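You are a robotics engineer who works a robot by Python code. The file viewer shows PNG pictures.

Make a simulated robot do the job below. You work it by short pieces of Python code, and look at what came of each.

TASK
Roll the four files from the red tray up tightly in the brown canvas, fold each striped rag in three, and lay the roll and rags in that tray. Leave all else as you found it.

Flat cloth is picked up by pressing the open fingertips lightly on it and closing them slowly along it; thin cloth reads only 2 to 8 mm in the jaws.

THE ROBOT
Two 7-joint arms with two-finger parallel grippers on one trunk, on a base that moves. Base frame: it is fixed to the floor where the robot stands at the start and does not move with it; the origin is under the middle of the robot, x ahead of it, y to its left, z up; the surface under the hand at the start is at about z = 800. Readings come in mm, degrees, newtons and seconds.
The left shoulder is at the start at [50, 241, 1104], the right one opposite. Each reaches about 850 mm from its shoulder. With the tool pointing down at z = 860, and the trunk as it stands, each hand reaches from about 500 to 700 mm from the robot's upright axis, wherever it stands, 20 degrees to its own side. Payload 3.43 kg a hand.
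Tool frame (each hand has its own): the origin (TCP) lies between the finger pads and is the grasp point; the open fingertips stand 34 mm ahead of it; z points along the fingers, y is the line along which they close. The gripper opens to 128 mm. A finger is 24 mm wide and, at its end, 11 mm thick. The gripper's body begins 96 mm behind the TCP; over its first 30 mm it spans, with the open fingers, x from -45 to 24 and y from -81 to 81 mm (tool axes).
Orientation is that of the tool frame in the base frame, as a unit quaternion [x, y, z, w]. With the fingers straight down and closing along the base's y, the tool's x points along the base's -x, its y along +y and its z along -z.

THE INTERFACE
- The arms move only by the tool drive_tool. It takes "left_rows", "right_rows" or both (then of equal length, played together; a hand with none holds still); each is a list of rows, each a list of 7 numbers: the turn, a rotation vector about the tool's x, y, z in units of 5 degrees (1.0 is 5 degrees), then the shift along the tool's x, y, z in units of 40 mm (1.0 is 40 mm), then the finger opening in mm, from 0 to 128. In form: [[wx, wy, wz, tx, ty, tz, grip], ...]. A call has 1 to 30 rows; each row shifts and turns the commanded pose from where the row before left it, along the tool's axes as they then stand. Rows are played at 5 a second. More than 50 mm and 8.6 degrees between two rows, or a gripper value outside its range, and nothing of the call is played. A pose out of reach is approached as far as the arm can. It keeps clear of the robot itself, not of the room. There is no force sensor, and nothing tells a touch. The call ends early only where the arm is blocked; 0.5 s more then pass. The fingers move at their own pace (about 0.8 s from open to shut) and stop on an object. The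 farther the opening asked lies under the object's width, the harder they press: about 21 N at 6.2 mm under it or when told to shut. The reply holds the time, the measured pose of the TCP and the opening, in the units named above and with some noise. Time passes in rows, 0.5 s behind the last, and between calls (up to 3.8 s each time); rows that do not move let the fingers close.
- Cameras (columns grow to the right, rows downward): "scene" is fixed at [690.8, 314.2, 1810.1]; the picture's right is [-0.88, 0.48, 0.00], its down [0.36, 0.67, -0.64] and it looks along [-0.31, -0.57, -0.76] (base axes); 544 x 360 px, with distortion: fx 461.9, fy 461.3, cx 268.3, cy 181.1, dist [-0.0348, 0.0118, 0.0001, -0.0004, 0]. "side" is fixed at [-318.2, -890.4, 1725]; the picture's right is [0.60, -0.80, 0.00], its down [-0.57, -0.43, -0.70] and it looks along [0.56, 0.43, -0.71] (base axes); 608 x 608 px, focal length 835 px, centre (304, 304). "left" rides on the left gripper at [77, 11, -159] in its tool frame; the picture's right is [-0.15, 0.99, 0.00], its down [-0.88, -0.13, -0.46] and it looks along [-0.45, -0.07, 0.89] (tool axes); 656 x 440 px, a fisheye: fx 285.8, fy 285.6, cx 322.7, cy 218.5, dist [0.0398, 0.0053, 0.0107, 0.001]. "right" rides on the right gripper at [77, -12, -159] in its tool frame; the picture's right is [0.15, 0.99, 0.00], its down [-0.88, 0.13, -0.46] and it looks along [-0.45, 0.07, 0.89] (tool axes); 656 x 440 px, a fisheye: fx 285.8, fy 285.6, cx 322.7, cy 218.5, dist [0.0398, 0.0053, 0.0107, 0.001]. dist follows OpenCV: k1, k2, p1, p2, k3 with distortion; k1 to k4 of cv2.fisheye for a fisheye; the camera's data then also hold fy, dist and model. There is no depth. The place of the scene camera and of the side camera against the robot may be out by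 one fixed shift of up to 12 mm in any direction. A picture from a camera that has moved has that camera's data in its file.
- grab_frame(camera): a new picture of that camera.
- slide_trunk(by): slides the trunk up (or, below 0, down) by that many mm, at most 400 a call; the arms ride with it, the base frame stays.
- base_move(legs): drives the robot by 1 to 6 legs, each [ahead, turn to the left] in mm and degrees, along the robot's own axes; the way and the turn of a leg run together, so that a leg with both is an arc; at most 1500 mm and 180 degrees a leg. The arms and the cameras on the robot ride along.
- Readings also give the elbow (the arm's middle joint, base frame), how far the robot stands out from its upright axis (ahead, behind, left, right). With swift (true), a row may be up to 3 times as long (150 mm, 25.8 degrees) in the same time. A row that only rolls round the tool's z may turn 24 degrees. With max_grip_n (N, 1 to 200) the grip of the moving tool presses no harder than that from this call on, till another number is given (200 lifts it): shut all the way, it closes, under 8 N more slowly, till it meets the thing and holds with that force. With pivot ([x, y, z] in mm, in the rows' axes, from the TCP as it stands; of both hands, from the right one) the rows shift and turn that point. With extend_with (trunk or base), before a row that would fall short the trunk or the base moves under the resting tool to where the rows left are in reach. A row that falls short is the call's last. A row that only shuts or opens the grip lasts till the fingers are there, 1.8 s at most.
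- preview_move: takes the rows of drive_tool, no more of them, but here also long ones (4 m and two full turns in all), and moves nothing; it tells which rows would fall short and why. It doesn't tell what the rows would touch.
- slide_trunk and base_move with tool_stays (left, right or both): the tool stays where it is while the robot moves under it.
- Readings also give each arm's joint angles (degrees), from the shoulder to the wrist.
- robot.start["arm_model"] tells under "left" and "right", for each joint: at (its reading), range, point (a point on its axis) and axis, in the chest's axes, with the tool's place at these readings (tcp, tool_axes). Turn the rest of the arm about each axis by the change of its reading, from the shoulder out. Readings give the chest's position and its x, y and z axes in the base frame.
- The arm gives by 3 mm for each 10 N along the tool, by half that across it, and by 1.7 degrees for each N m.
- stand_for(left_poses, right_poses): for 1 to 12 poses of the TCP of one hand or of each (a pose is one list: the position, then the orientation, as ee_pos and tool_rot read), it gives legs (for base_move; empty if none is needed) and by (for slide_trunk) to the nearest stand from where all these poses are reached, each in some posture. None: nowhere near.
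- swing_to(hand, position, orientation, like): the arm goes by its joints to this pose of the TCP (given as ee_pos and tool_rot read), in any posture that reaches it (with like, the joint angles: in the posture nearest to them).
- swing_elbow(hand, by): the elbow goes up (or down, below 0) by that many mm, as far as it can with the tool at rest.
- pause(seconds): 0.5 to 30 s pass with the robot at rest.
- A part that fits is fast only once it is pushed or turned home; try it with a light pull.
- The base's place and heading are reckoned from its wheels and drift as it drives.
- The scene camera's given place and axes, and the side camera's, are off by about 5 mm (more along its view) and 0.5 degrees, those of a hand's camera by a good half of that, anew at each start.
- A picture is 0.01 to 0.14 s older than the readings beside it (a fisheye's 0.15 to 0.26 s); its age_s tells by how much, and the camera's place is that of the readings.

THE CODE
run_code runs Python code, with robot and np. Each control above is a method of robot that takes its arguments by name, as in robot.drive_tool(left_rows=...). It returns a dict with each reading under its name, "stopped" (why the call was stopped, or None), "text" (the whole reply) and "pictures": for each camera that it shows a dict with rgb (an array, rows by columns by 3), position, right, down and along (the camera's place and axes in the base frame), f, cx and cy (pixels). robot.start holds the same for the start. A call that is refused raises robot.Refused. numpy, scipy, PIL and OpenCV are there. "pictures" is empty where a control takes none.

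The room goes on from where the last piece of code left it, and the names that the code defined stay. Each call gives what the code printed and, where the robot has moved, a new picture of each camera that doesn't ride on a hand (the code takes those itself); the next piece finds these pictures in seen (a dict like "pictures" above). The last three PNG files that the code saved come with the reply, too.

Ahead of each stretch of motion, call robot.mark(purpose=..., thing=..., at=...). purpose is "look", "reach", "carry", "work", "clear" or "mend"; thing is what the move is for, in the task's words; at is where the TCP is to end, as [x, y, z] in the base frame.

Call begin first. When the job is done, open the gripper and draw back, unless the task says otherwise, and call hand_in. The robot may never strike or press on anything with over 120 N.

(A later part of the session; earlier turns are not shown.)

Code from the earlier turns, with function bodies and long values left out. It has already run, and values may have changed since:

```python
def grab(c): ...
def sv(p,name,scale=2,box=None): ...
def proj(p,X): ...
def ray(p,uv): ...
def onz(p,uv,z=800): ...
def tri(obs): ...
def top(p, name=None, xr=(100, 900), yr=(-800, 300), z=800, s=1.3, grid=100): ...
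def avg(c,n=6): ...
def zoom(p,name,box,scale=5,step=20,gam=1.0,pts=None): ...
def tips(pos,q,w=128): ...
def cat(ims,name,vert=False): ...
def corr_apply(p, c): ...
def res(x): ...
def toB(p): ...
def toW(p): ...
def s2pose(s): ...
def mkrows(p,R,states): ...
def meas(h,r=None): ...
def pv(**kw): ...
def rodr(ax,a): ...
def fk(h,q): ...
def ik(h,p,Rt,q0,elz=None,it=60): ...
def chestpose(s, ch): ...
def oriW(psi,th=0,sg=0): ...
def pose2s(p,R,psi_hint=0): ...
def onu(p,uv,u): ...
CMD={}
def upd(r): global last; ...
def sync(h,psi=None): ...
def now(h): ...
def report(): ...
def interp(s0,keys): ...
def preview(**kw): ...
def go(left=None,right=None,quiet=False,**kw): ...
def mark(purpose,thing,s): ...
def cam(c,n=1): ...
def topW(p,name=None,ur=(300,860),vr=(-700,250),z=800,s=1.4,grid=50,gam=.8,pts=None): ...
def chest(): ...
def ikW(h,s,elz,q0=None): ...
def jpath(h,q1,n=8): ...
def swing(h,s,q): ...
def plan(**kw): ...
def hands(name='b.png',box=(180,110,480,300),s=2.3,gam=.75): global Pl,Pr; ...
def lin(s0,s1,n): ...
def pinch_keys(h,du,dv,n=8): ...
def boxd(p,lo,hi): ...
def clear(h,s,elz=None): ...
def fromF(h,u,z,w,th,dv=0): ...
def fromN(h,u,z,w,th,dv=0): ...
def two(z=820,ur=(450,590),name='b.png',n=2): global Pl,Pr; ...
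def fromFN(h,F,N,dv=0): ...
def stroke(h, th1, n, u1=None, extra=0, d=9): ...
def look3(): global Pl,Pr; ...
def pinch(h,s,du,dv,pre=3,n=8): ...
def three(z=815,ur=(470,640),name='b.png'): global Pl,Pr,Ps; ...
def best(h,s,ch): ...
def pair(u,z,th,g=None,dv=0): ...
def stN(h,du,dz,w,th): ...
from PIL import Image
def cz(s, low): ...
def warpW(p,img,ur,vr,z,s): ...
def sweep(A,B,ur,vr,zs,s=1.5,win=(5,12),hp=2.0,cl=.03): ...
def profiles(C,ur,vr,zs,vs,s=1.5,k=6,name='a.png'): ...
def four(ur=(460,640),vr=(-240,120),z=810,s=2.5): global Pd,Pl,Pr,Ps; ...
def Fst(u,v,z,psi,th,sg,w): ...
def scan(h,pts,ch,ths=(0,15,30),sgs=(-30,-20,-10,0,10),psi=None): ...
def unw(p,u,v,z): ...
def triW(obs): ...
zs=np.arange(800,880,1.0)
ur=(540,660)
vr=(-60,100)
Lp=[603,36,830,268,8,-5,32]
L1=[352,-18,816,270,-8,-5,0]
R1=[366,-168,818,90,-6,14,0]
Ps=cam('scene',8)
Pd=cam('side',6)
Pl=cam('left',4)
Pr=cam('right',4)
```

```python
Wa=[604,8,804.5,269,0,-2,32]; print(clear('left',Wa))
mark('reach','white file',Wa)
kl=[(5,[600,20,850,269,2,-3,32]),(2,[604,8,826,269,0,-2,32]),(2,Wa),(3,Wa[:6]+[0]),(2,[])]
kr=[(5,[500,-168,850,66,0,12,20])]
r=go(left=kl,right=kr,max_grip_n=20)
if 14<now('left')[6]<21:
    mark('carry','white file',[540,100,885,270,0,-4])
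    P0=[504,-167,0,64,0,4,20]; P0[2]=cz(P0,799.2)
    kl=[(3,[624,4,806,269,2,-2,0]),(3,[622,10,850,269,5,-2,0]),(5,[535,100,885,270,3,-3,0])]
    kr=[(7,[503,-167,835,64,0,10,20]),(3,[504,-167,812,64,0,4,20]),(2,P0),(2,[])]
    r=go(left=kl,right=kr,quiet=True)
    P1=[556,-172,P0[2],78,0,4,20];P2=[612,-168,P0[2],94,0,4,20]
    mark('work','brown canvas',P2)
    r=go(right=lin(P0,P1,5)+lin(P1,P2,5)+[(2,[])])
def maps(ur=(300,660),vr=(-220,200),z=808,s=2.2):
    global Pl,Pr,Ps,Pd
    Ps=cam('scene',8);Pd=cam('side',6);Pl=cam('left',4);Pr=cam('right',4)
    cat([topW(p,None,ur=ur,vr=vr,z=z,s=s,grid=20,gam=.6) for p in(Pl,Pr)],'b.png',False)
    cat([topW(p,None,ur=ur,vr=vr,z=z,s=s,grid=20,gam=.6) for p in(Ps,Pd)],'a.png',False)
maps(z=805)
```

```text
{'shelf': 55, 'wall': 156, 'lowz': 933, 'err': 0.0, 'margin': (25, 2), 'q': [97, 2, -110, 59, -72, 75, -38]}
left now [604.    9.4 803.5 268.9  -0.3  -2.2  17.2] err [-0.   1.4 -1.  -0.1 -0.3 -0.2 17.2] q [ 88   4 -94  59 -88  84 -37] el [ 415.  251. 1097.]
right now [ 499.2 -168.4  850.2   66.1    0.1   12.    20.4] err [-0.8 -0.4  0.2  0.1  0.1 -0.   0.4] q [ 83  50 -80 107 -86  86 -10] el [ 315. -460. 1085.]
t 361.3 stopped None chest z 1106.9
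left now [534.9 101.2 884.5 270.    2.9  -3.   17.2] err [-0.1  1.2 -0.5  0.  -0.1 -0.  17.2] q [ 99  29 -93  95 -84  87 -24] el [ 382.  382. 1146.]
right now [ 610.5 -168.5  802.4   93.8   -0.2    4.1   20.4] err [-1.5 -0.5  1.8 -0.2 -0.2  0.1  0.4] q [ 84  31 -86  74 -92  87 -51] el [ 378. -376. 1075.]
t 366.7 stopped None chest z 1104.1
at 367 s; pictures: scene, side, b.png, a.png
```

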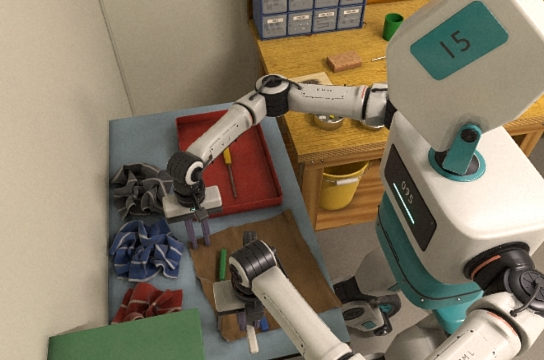

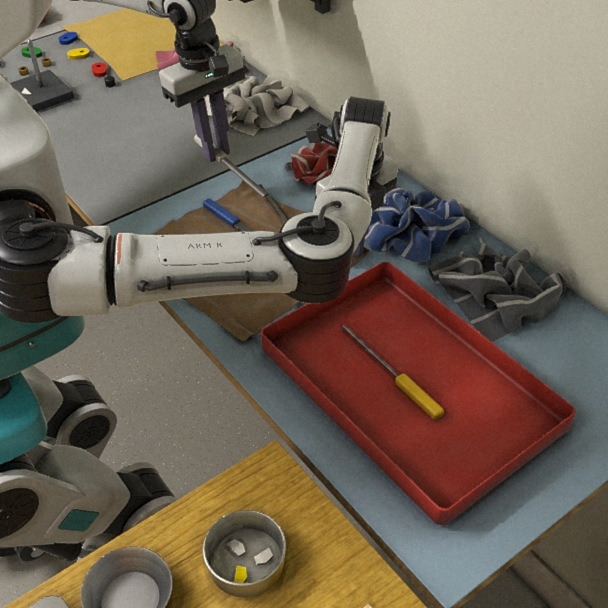

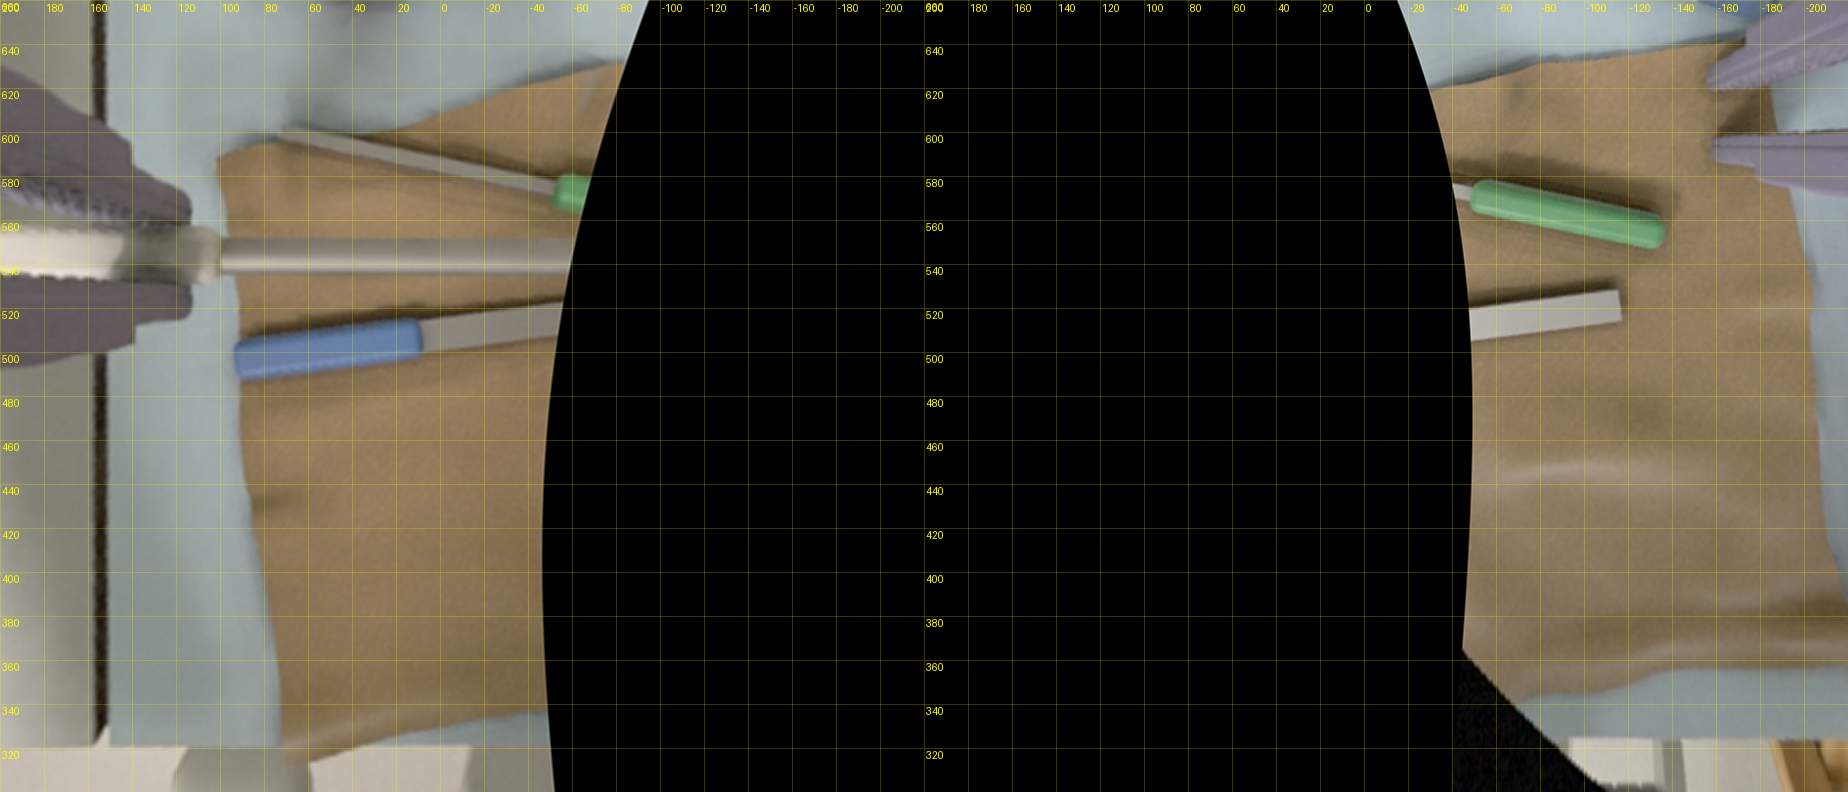

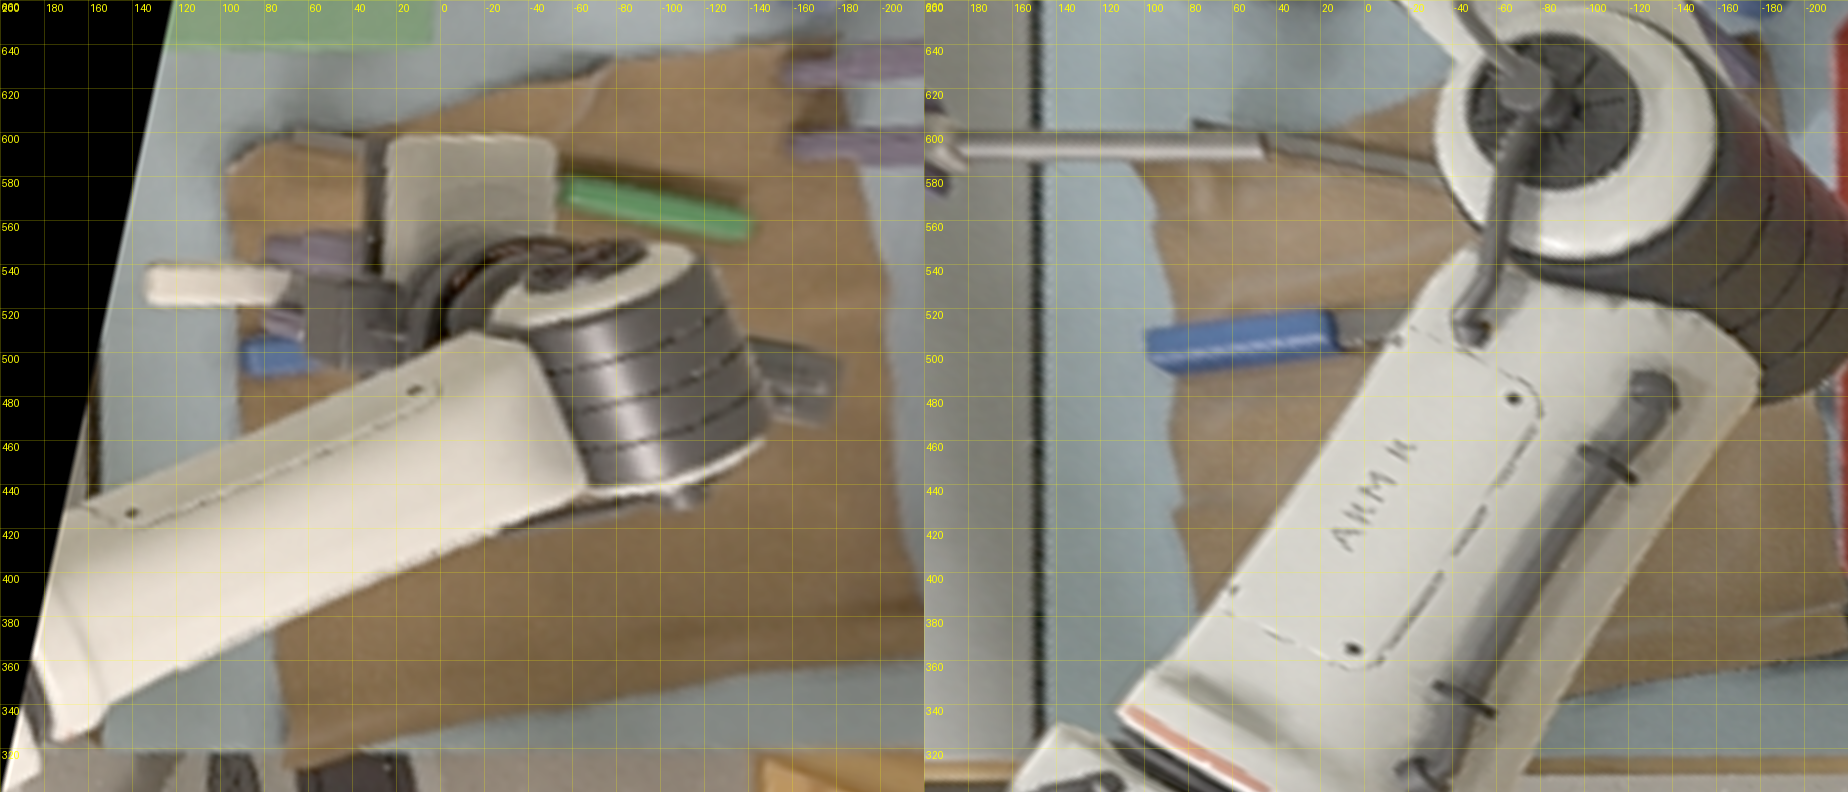

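```python
report()
print(CMD)
maps((300,680),(-260,160),803,2)
```

```text
left now [534.9 101.2 884.5 270.    2.9  -3.   17.2] err [-0.1  1.2 -0.5  0.  -0.1 -0.  17.2] q [ 99  29 -93  95 -84  87 -24] el [ 382.  382. 1146.]
right now [ 610.5 -168.5  802.4   93.8   -0.2    4.1   20.4] err [-1.5 -0.5  1.8 -0.2 -0.2  0.1  0.4] q [ 84  31 -86  74 -92  87 -51] el [ 378. -376. 1075.]
t 366.7 stopped None chest z 1104.1
{'left': array([535., 100., 885., 270.,   3.,  -3.,   0.]), 'right': array([ 612.   , -168.   ,  800.595,   94.   ,    0.   ,    4.   ,   20.   ])}
at 367 s; pictures: b.png, a.png
```

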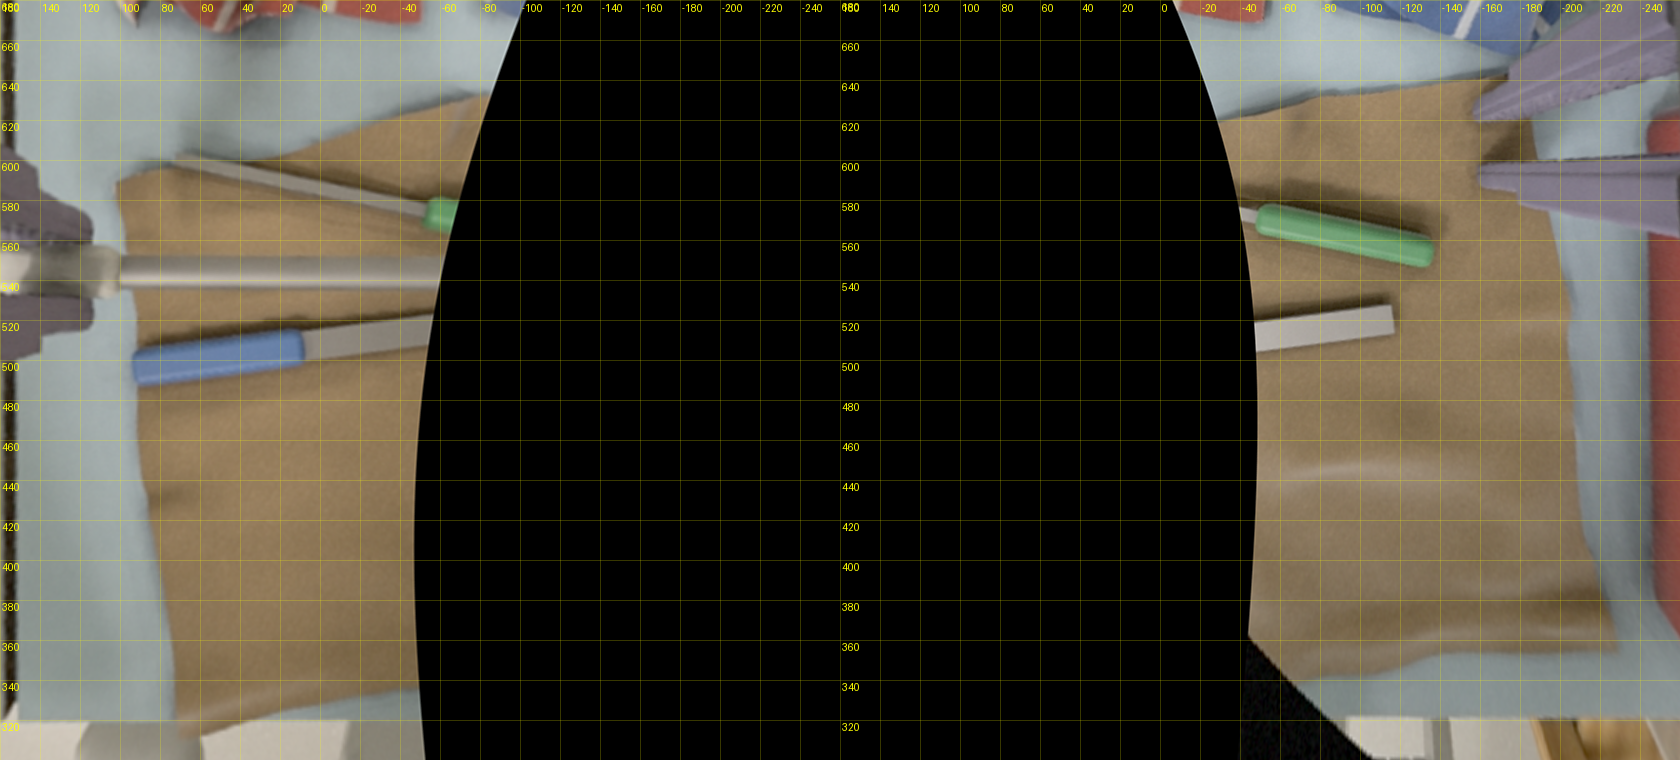

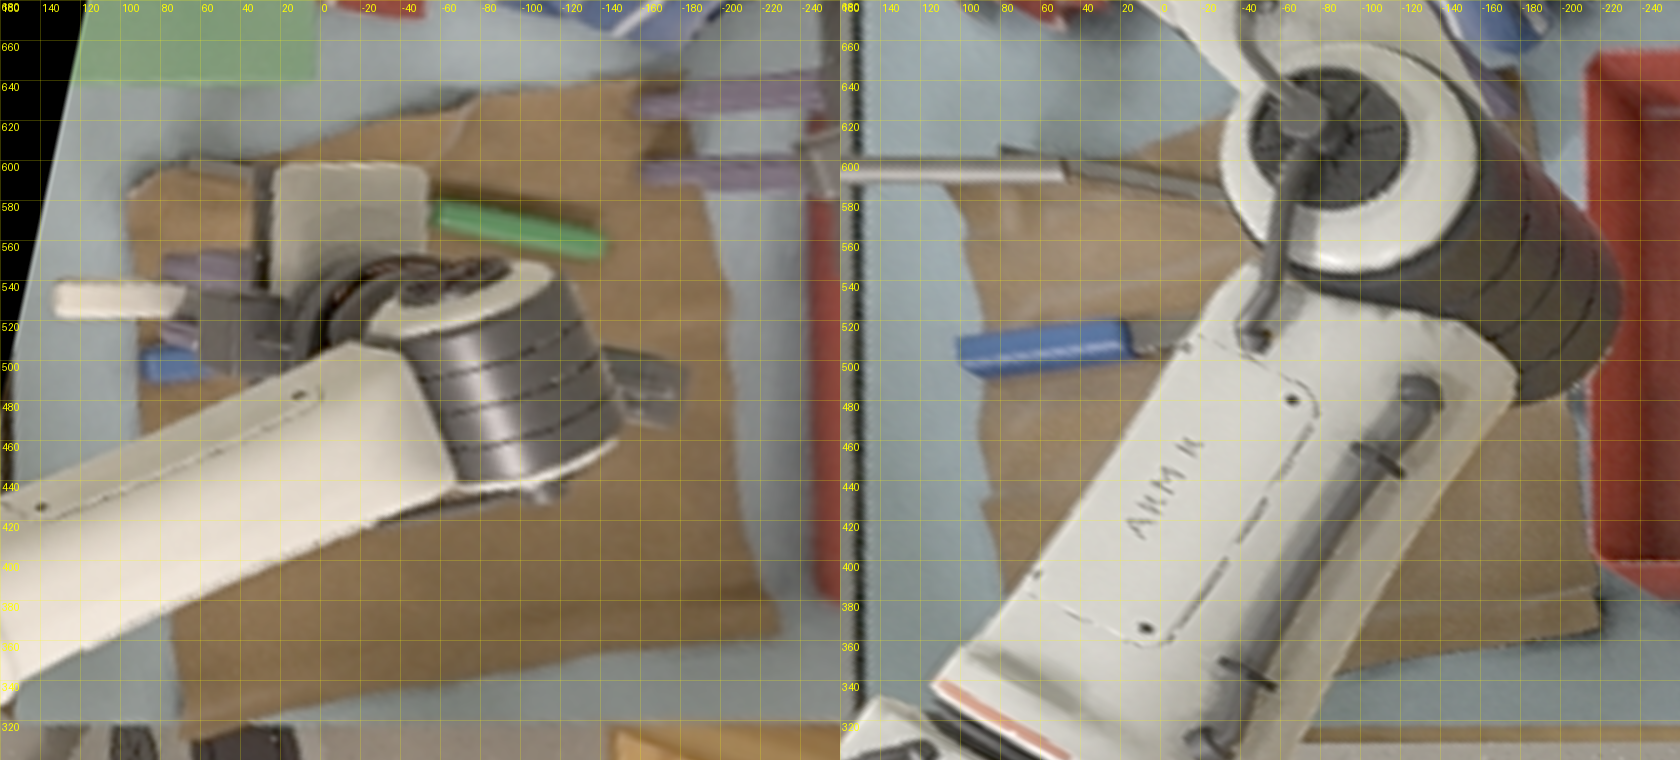

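```python
A=np.radians(8.5); O=np.array([590.,101.]); E1=np.array([np.sin(A),-np.cos(A)]); E2=np.array([-np.cos(A),-np.sin(A)])
def cw(x,y): return O+x*E1+y*E2
def wc(u,v): d=np.array([u,v])-O; return np.array([d@E1,d@E2])
pW=cw(54,128.5); print(pW)
sW=[pW[0],pW[1],806,277,0,-2,0]
L=[(5,[pW[0]+3,pW[1]+5,835,277,0,-2,0]),(3,[pW[0],pW[1],816,277,0,-2,0]),(4,[pW[0],pW[1],816,277,0,-2,0])]
R=[(2,[612,-168,822,94,0,4,20]),(3,[595,-215,885,93,0,2,26]),(6,[500,-445,868,90,0,-3,36]),(1,[500,-445,868,90,0,-3,36])]
print(preview(left=L,right=R))
mark('carry','white file',sW)
go(left=L,right=R)
Pl=cam('left',4);Pr=cam('right',4);Ps=cam('scene',6)
cat([topW(Pl,None,ur=(420,600),vr=(-160,120),z=810,s=3,grid=20,gam=.6),topW(Pr,None,ur=(420,600),vr=(-540,-260),z=812,s=3,grid=20,gam=.6)],'b.png',False)
cat([Image.fromarray(np.uint8(Pl['rgb'])),Image.fromarray(np.uint8(Pr['rgb']))],'a.png',False)
```

```text
[470.893  28.6  ]
stretched 1.05
13 rows: ['every row is in reach']
None
stretched 1.05
left now [471.5  30.2 815.5 276.9  -0.   -1.9  17.2] err [ 0.6  1.6 -0.5 -0.1 -0.   0.1 17.2] q [ 93  19 -97 100 -88  82  -2] el [ 405.  330. 1117.]
right now [ 499.1 -445.8  867.9   90.2    0.3   -2.8   36.4] err [-0.9 -0.8 -0.1  0.2  0.3  0.2  0.4] q [ 90  73 -84  95 -92  97 -69] el [ 213. -524. 1107.]
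t 369.7 stopped None chest z 1103.9
at 370 s; pictures: scene, side, b.png, a.png
```

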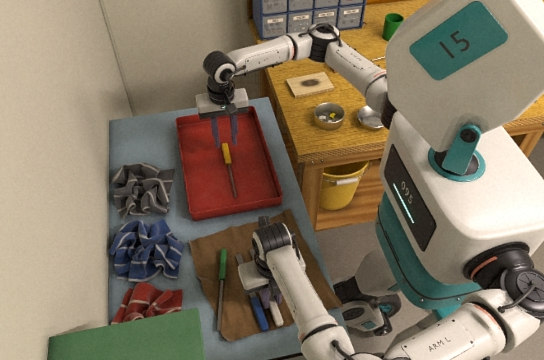

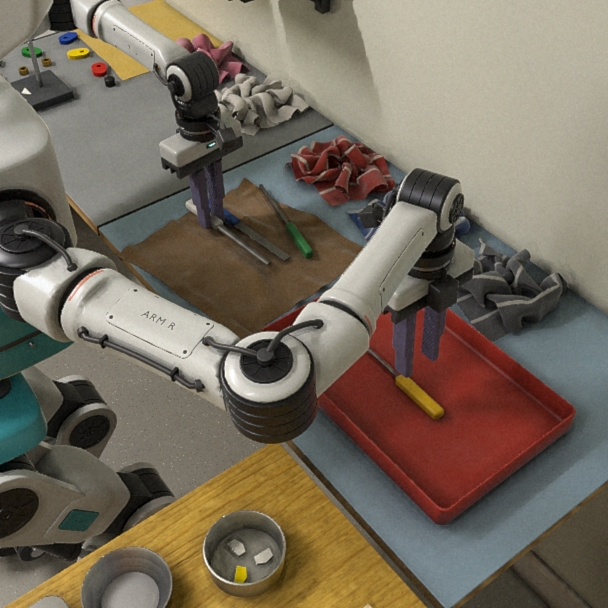

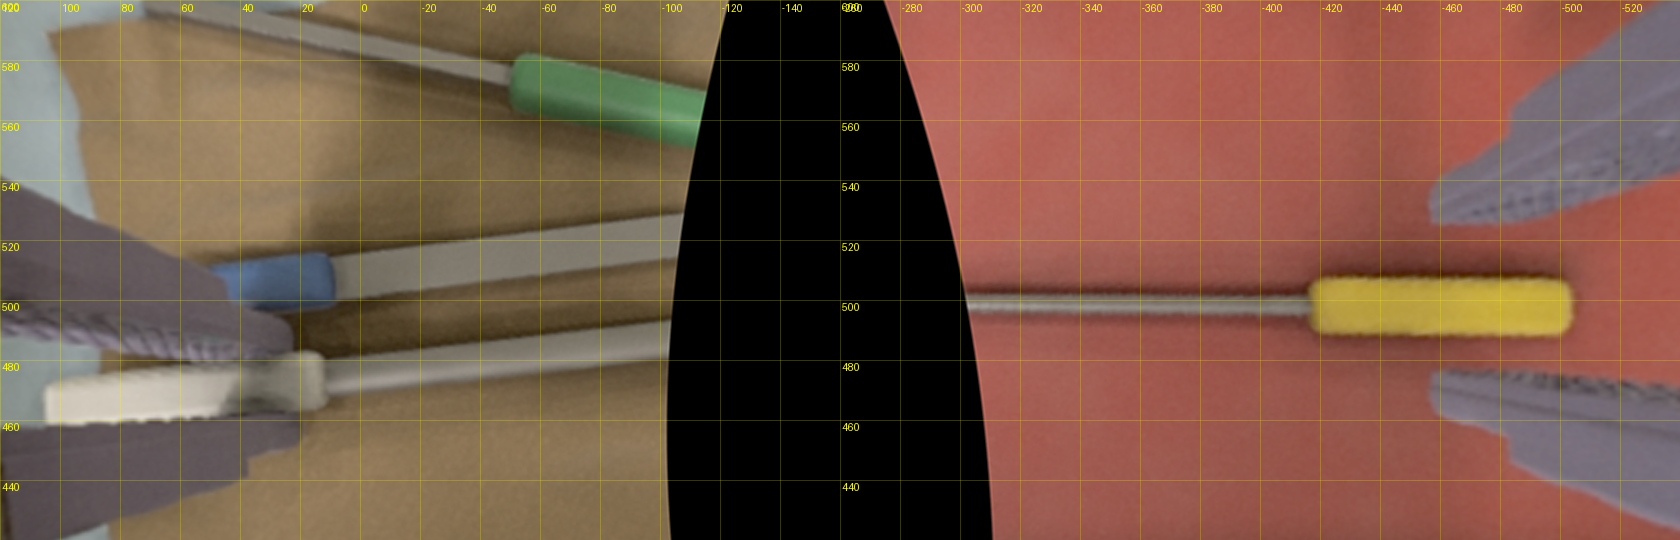

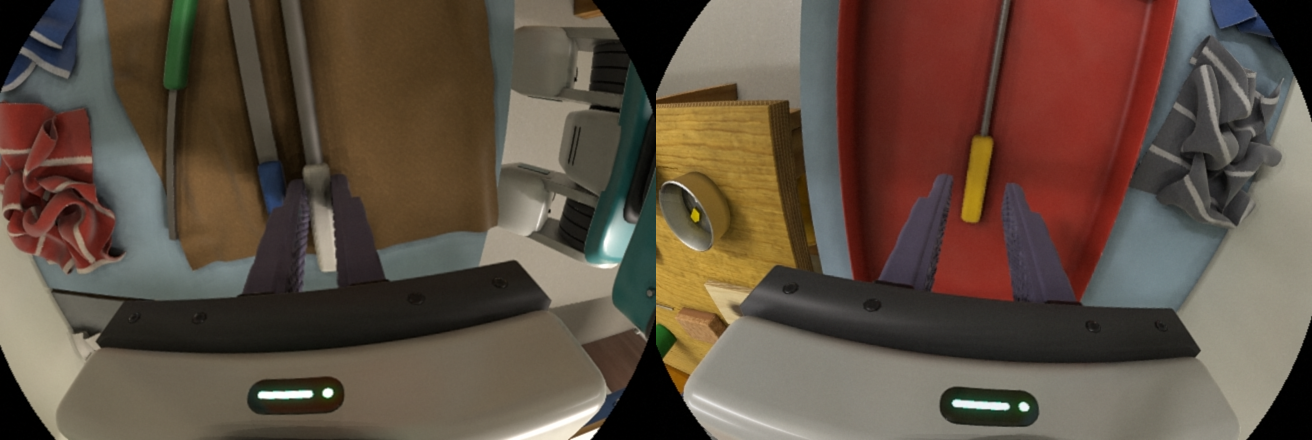

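```python
def cs(x,y,z,dpsi,th,sg,w,h='left'):
    p=cw(x,y); return [p[0],p[1],z,(270 if h=='left' else 90)+dpsi,th,sg,w]
mark('carry','white file',cs(54,128.5,806,7,0,-2,0))
L=[(2,cs(54,128.5,806,7,0,-2,0)),(1,[]),(1,cs(54,128.5,806,7,0,-2,23)),(1,[]),(2,cs(54,128.5,823,7,0,-2,24)),(3,cs(50,112.5,823,7,0,0,60)),(2,cs(48,112.5,805.5,7,0,0,60)),(1,[])]
R=[(4,[498.5,-446,818,90,0,-3,34]),(2,[498.5,-446,809.5,90,0,-3,34]),(1,[]),(1,[498.5,-446,809.5,90,0,-3,0]),(3,[]),(2,[])]
go(left=L,right=R,max_grip_n=20)
Pl=cam('left',4)
topW(Pl,'b.png',ur=(420,600),vr=(-160,120),z=810,s=3,grid=20,gam=.6)
```

```text
left now [486.3  37.9 804.4 277.   -0.2  -0.1  60. ] err [ 0.4  1.  -1.1 -0.  -0.2 -0.1  0. ] q [ 92  18 -98  96 -89  83  -5] el [ 406.  326. 1112.]
right now [ 497.8 -446.3  809.3   90.2    0.1   -2.8   17. ] err [-0.7 -0.3 -0.2  0.2  0.1  0.2 17. ] q [ 84  73 -87  95 -95  88 -68] el [ 211. -524. 1093.]
t 372.5 stopped None chest z 1103.9
at 373 s; pictures: scene, side, b.png
```

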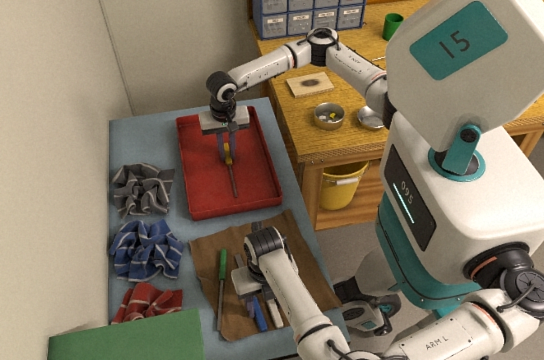

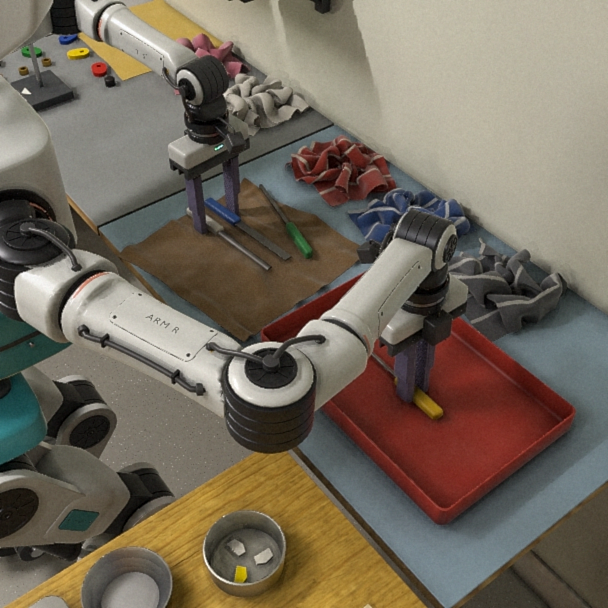

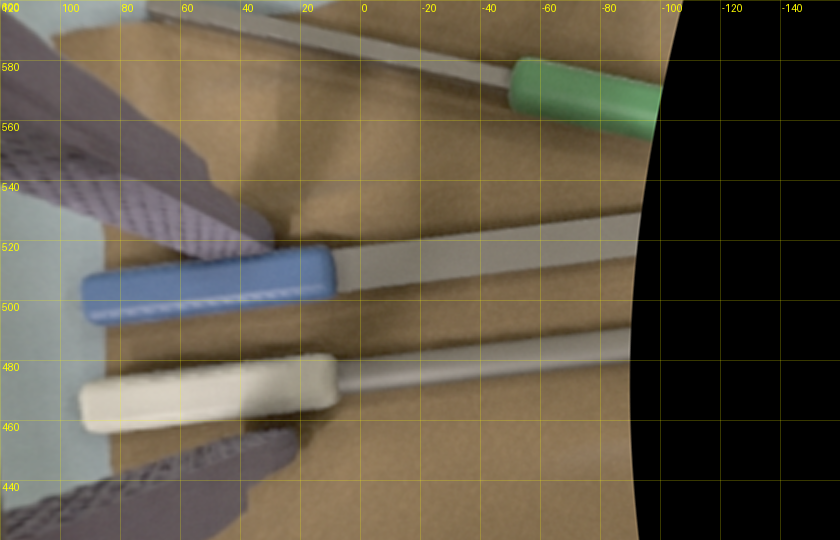

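```python
mark('work','blue and white files',cs(67,102,805.5,9,0,0,34))
L=lin(cs(48,112.5,806,7,0,0,60),cs(48,102.5,806,7.5,0,0,37),4)+[(1,cs(48,102,806,8,0,0,28)),(3,[])]
go(left=L,max_grip_n=5)
Pl=cam('left',4)
topW(Pl,'b.png',ur=(420,600),vr=(-160,120),z=810,s=3,grid=20,gam=.6)
```

```text
left now [496.7  39.7 805.3 278.1  -0.2  -0.1  35.8] err [ 0.4  1.2 -0.7  0.1 -0.2 -0.1  7.8] q [ 92  18 -98  94 -88  83  -6] el [ 406.  325. 1111.]
right now [ 497.8 -446.3  809.3   90.2    0.1   -2.8   17. ] err [-0.7 -0.3 -0.2  0.2  0.1  0.2 17. ] q [ 84  73 -87  95 -95  88 -68] el [ 211. -524. 1093.]
t 374.6 stopped None chest z 1103.9
at 375 s; pictures: scene, side, b.png
```

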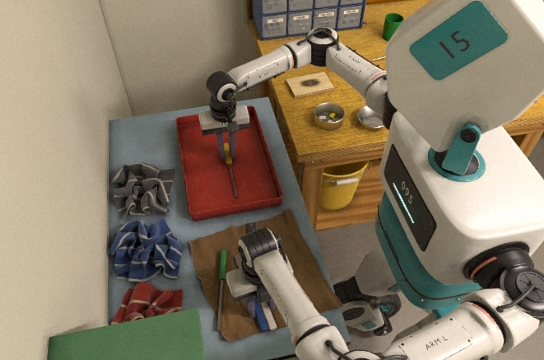

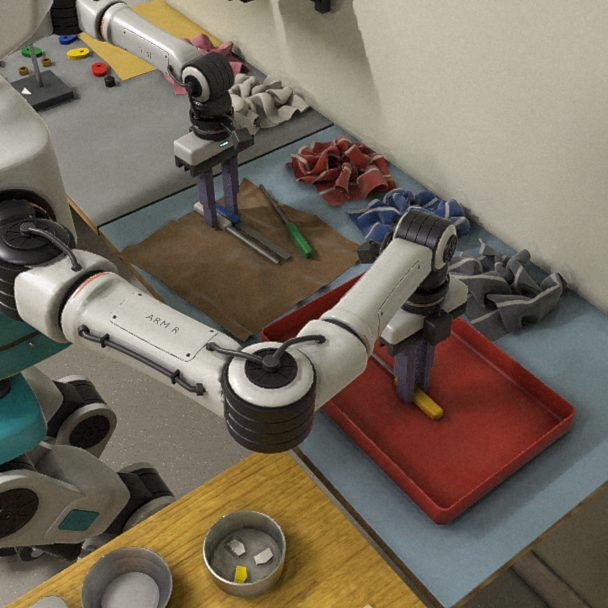

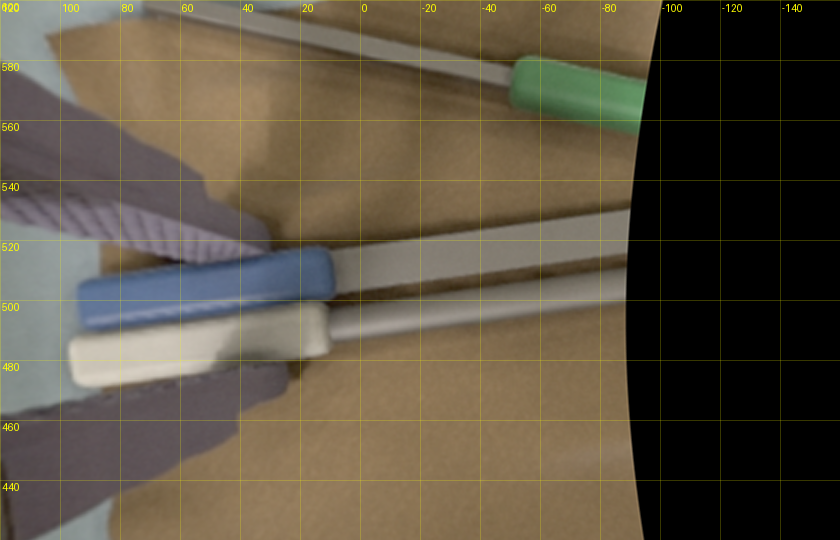

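```python
mark('work','blue and white files',cs(71,102,806,9,0,0,34))
L=lin(cs(48,102,806,8,0,0,28),cs(71,102,806,9,0,0,28),3)+[(1,[]),(1,cs(71,102,806,9,0,0,46)),(1,[])]
go(left=L,quiet=True)
sY=cs(217,102,830,9,0,-3,0,'right')
mark('carry','yellow file',cs(217,102,813,9,0,-3,0,'right'))
L=[(2,cs(68,102,835,9,0,0,46)),(4,cs(-25,95,885,9,0,-6,40)),(7,[])]
R=[(3,[498.5,-440,870,90,0,-3,0]),(7,cs(222,102,865,9,0,-3,0,'right')),(2,sY),(1,[])]
print(preview(left=L,right=R)); print(clear('left',cs(-25,95,885,9,0,-6,40)))
go(left=L,right=R,max_grip_n=20)
four(ur=(440,640),vr=(-220,120),z=812,s=2.5)
```

```text
stretched 1.15
15 rows: ['every row is in reach']
None
{'shelf': 62, 'wall': 266, 'lowz': 1008, 'err': 0.0, 'margin': (22, 6), 'q': [91, 35, -82, 104, -85, 93, -11]}
stretched 1.15
left now [492.9 113.2 884.2 278.9   0.1  -6.   39.6] err [ 0.5  1.5 -0.8 -0.1  0.1 -0.  -0.4] q [ 98  36 -91 104 -81  86 -12] el [ 366.  414. 1140.]
right now [ 520.3 -128.8  829.9   98.9    0.1   -3.1   17. ] err [-0.9 -0.1 -0.1 -0.1  0.1 -0.1 17. ] q [ 87  32 -87  97 -94  95 -34] el [ 377. -380. 1090.]
t 380.1 stopped None chest z 1104.2
at 380 s; pictures: scene, side, b.png, a.png
```

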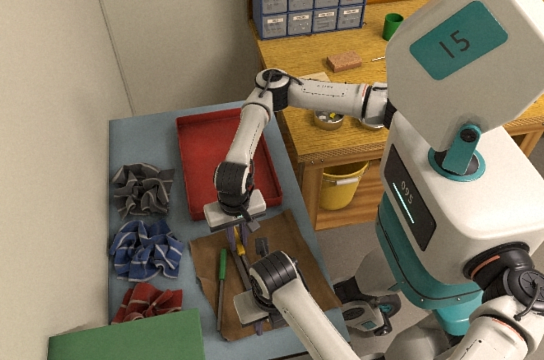

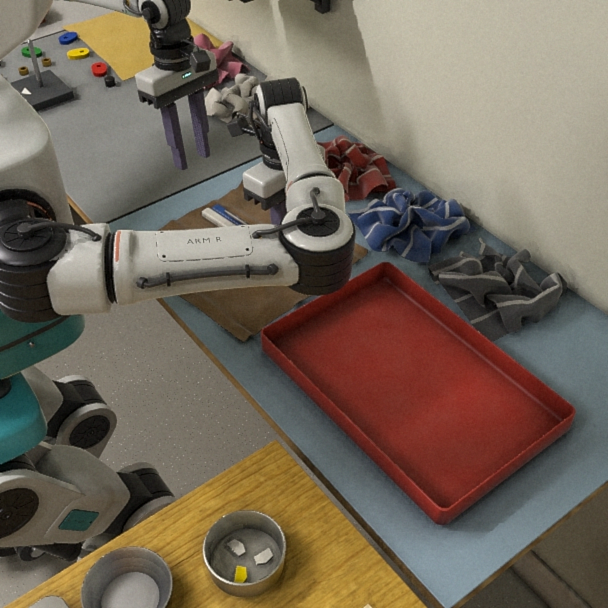

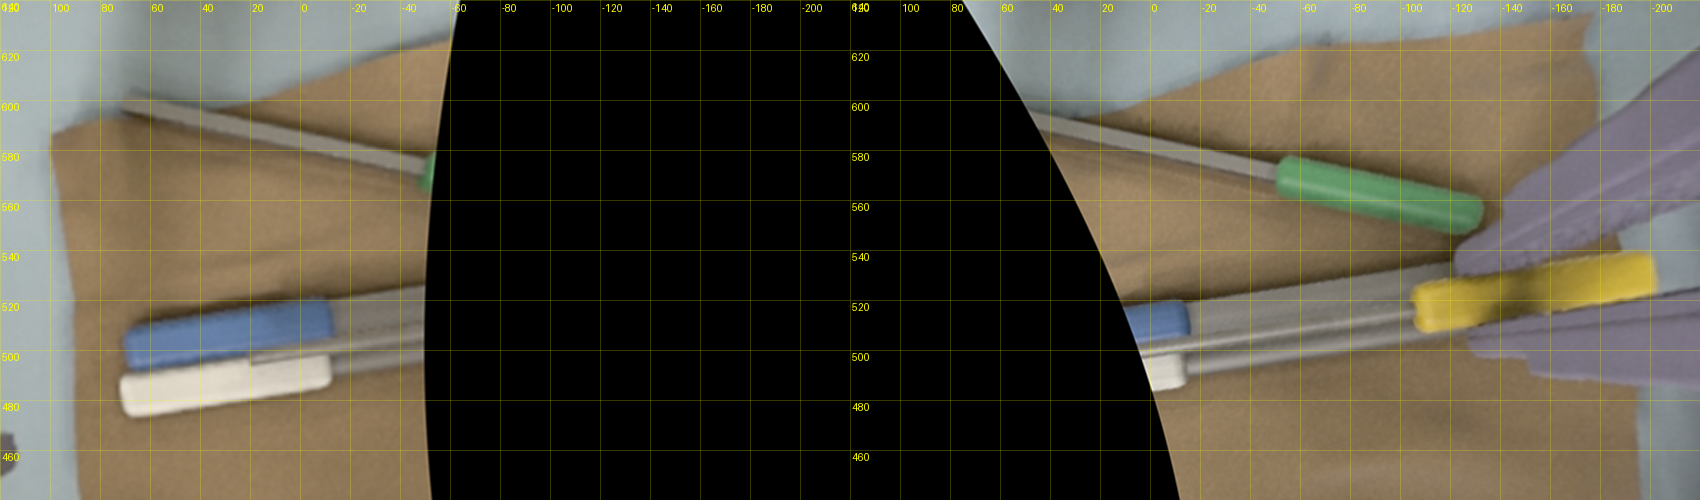

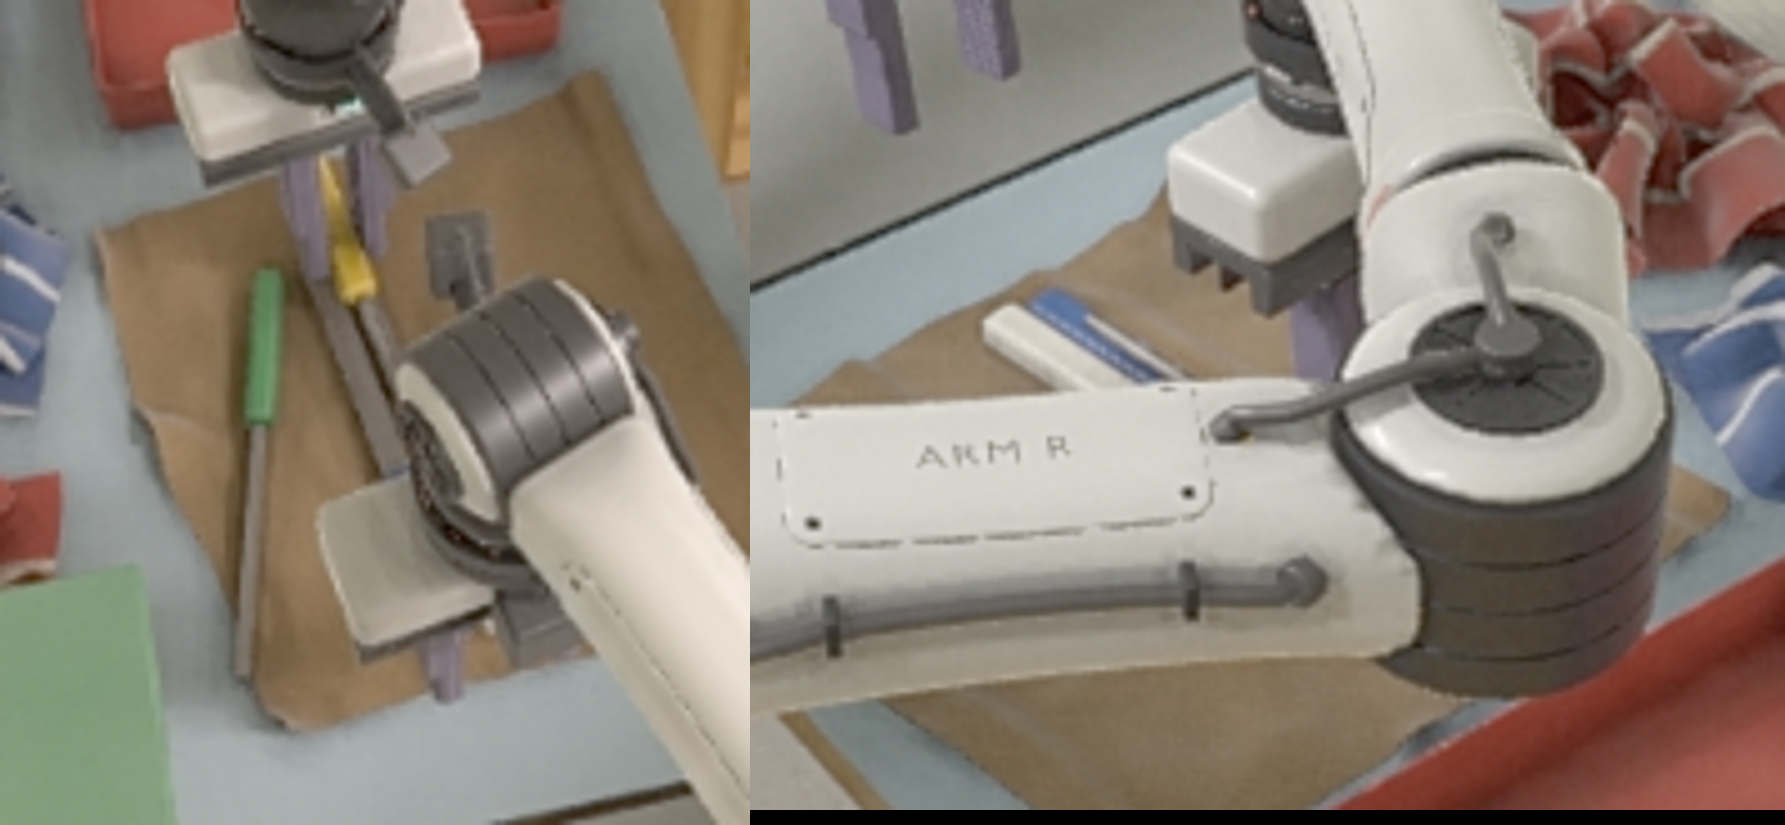

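```python
sY=cs(217,100.7,813,8.6,0,-3,0,'right')
gB=np.array([553.5,-133.]); gN=np.array([571.5,-50.]); d=(gB-gN)/np.linalg.norm(gB-gN); gp=gN+55*d; print(gp,np.degrees(np.arctan2(-d[1],-d[0])))
def W_(s,**k):
    s=list(s)
    for n,i in dict(u=0,v=1,z=2,psi=3,th=4,sg=5,w=6).items():
        if n in k: s[i]=k[n]
        if 'd'+n in k: s[i]+=k['d'+n]
    return s
R=[(3,sY),(1,[]),(1,W_(sY,w=25)),(1,[])]
go(right=R,quiet=True)
sG=[gp[0],gp[1],806,78,0,-2,28]
mark('reach','green file',sG)
R=[(2,W_(sY,z=838,w=26)),(4,W_(sG,z=836)),(1,[])]
go(right=R)
four(ur=(440,640),vr=(-220,120),z=812,s=2.5)
```

```text
[ 559.843 -103.751] 77.76388849058367
left now [492.8 113.2 884.2 278.9   0.1  -6.   39.6] err [ 0.4  1.5 -0.8 -0.1  0.1 -0.  -0.4] q [ 98  36 -91 104 -81  86 -12] el [ 366.  414. 1140.]
right now [ 559.2 -104.6  836.1   78.    -0.1   -2.1   28. ] err [-0.6 -0.9  0.1  0.  -0.1 -0.1  0. ] q [ 88  25 -87  85 -93  94 -18] el [ 393. -345. 1096.]
t 383.7 stopped None chest z 1104.1
at 384 s; pictures: scene, side, b.png, a.png
```

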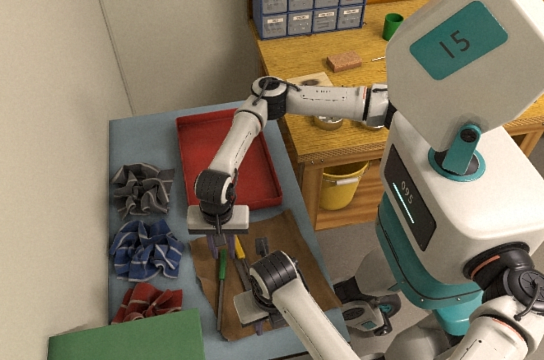

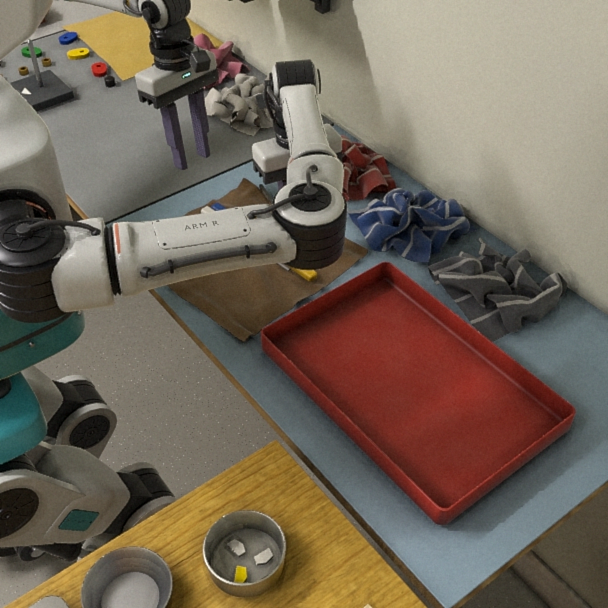

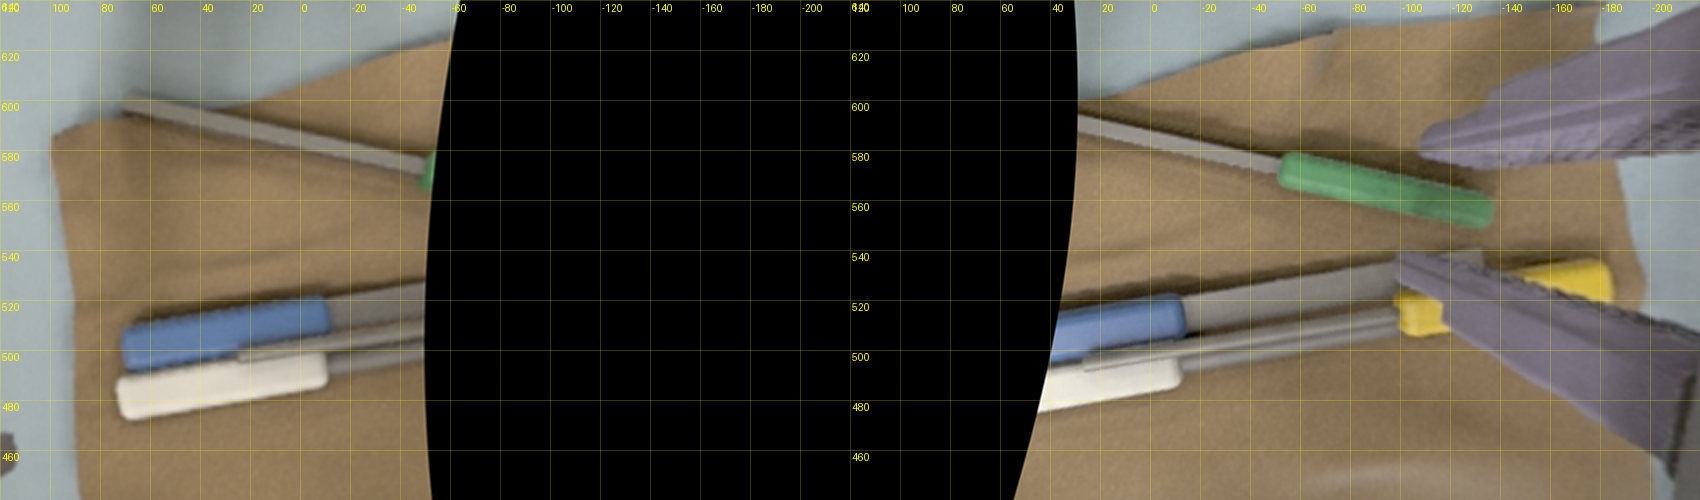

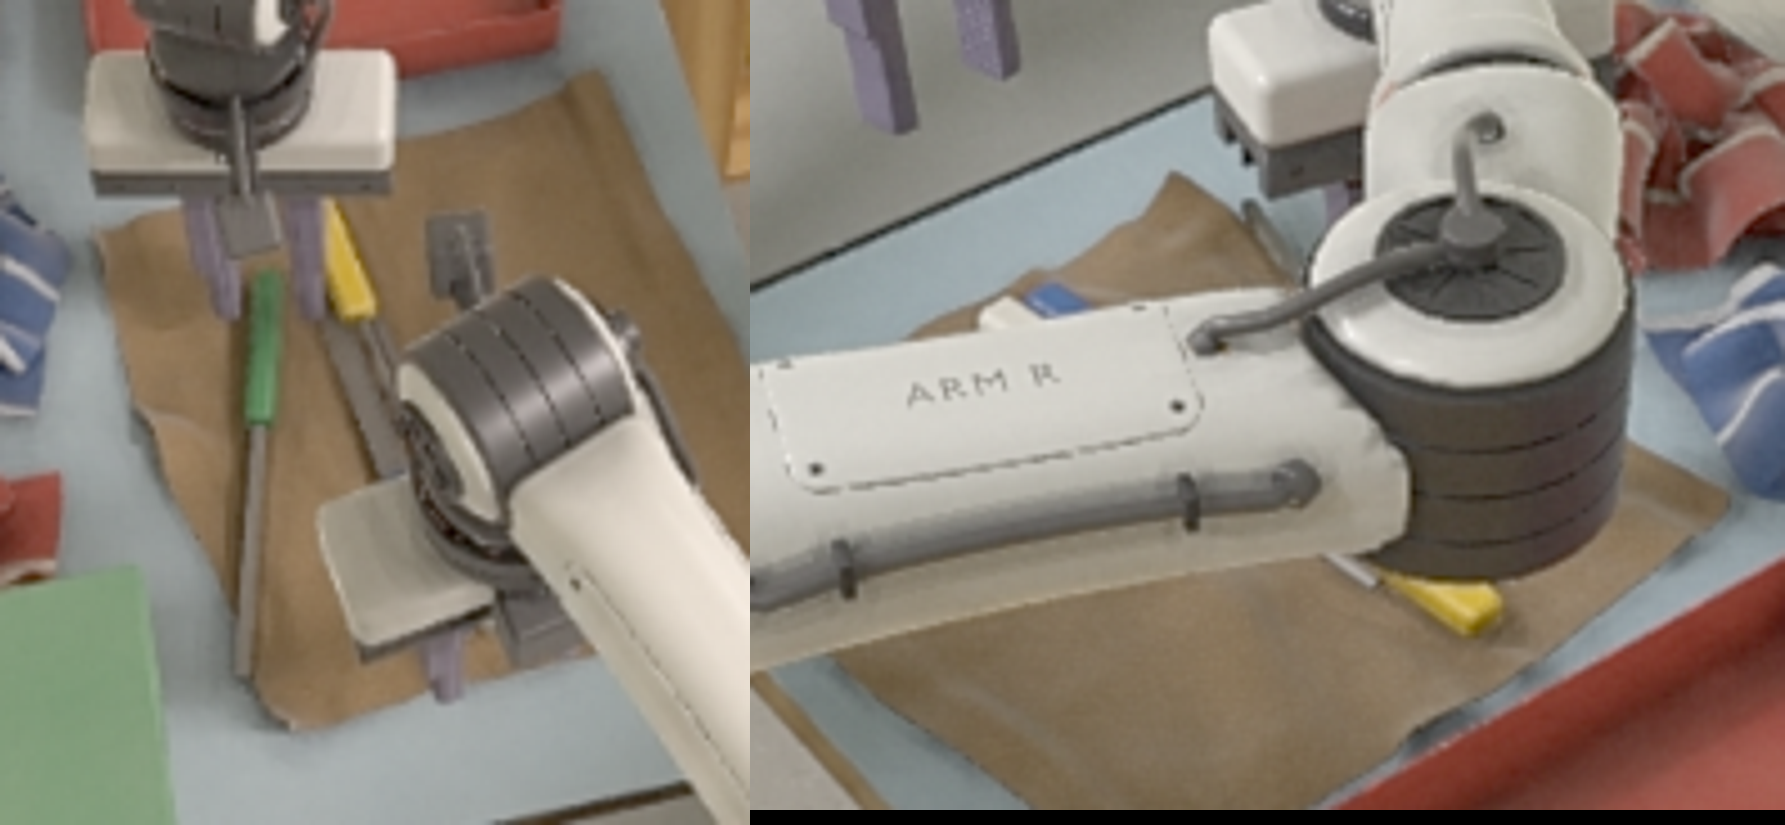

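```python
sG=[562,-104.3,808.5,78,0,-2,23]
go(right=[(3,sG),(1,[]),(1,W_(sG,w=0)),(2,[])],max_grip_n=20)
sG2=cs(243,71,809,11.5,0,-2,0,'right')
mark('carry','green file',sG2)
go(right=[(2,W_(sG,z=820,w=0)),(5,W_(sG2,z=818,du=3)),(1,[])])
four(ur=(440,640),vr=(-220,120),z=815,s=2.5)
```

```text
left now [492.8 113.2 884.2 279.    0.1  -6.   39.6] err [ 0.4  1.5 -0.8  0.   0.1 -0.  -0.4] q [ 98  36 -91 104 -81  86 -12] el [ 366.  414. 1140.]
right now [ 560.9 -104.6  809.    78.1   -0.3   -2.2   13.2] err [-1.1 -0.3  0.5  0.1 -0.3 -0.2 13.2] q [ 86  24 -88  84 -95  92 -18] el [ 394. -344. 1083.]
t 385.9 stopped None chest z 1104.1
left now [492.8 113.3 884.1 279.    0.1  -6.   39.6] err [ 0.5  1.6 -0.9  0.   0.1 -0.  -0.4] q [ 98  36 -91 104 -81  86 -12] el [ 365.  414. 1140.]
right now [ 557.9 -150.5  818.3  101.3    0.2   -2.    13.2] err [-0.8 -0.7  0.3 -0.2  0.2 -0.  13.2] q [ 86  32 -88  89 -94  92 -44] el [ 377. -381. 1088.]
t 387.8 stopped None chest z 1104.1
at 388 s; pictures: scene, side, b.png, a.png
```

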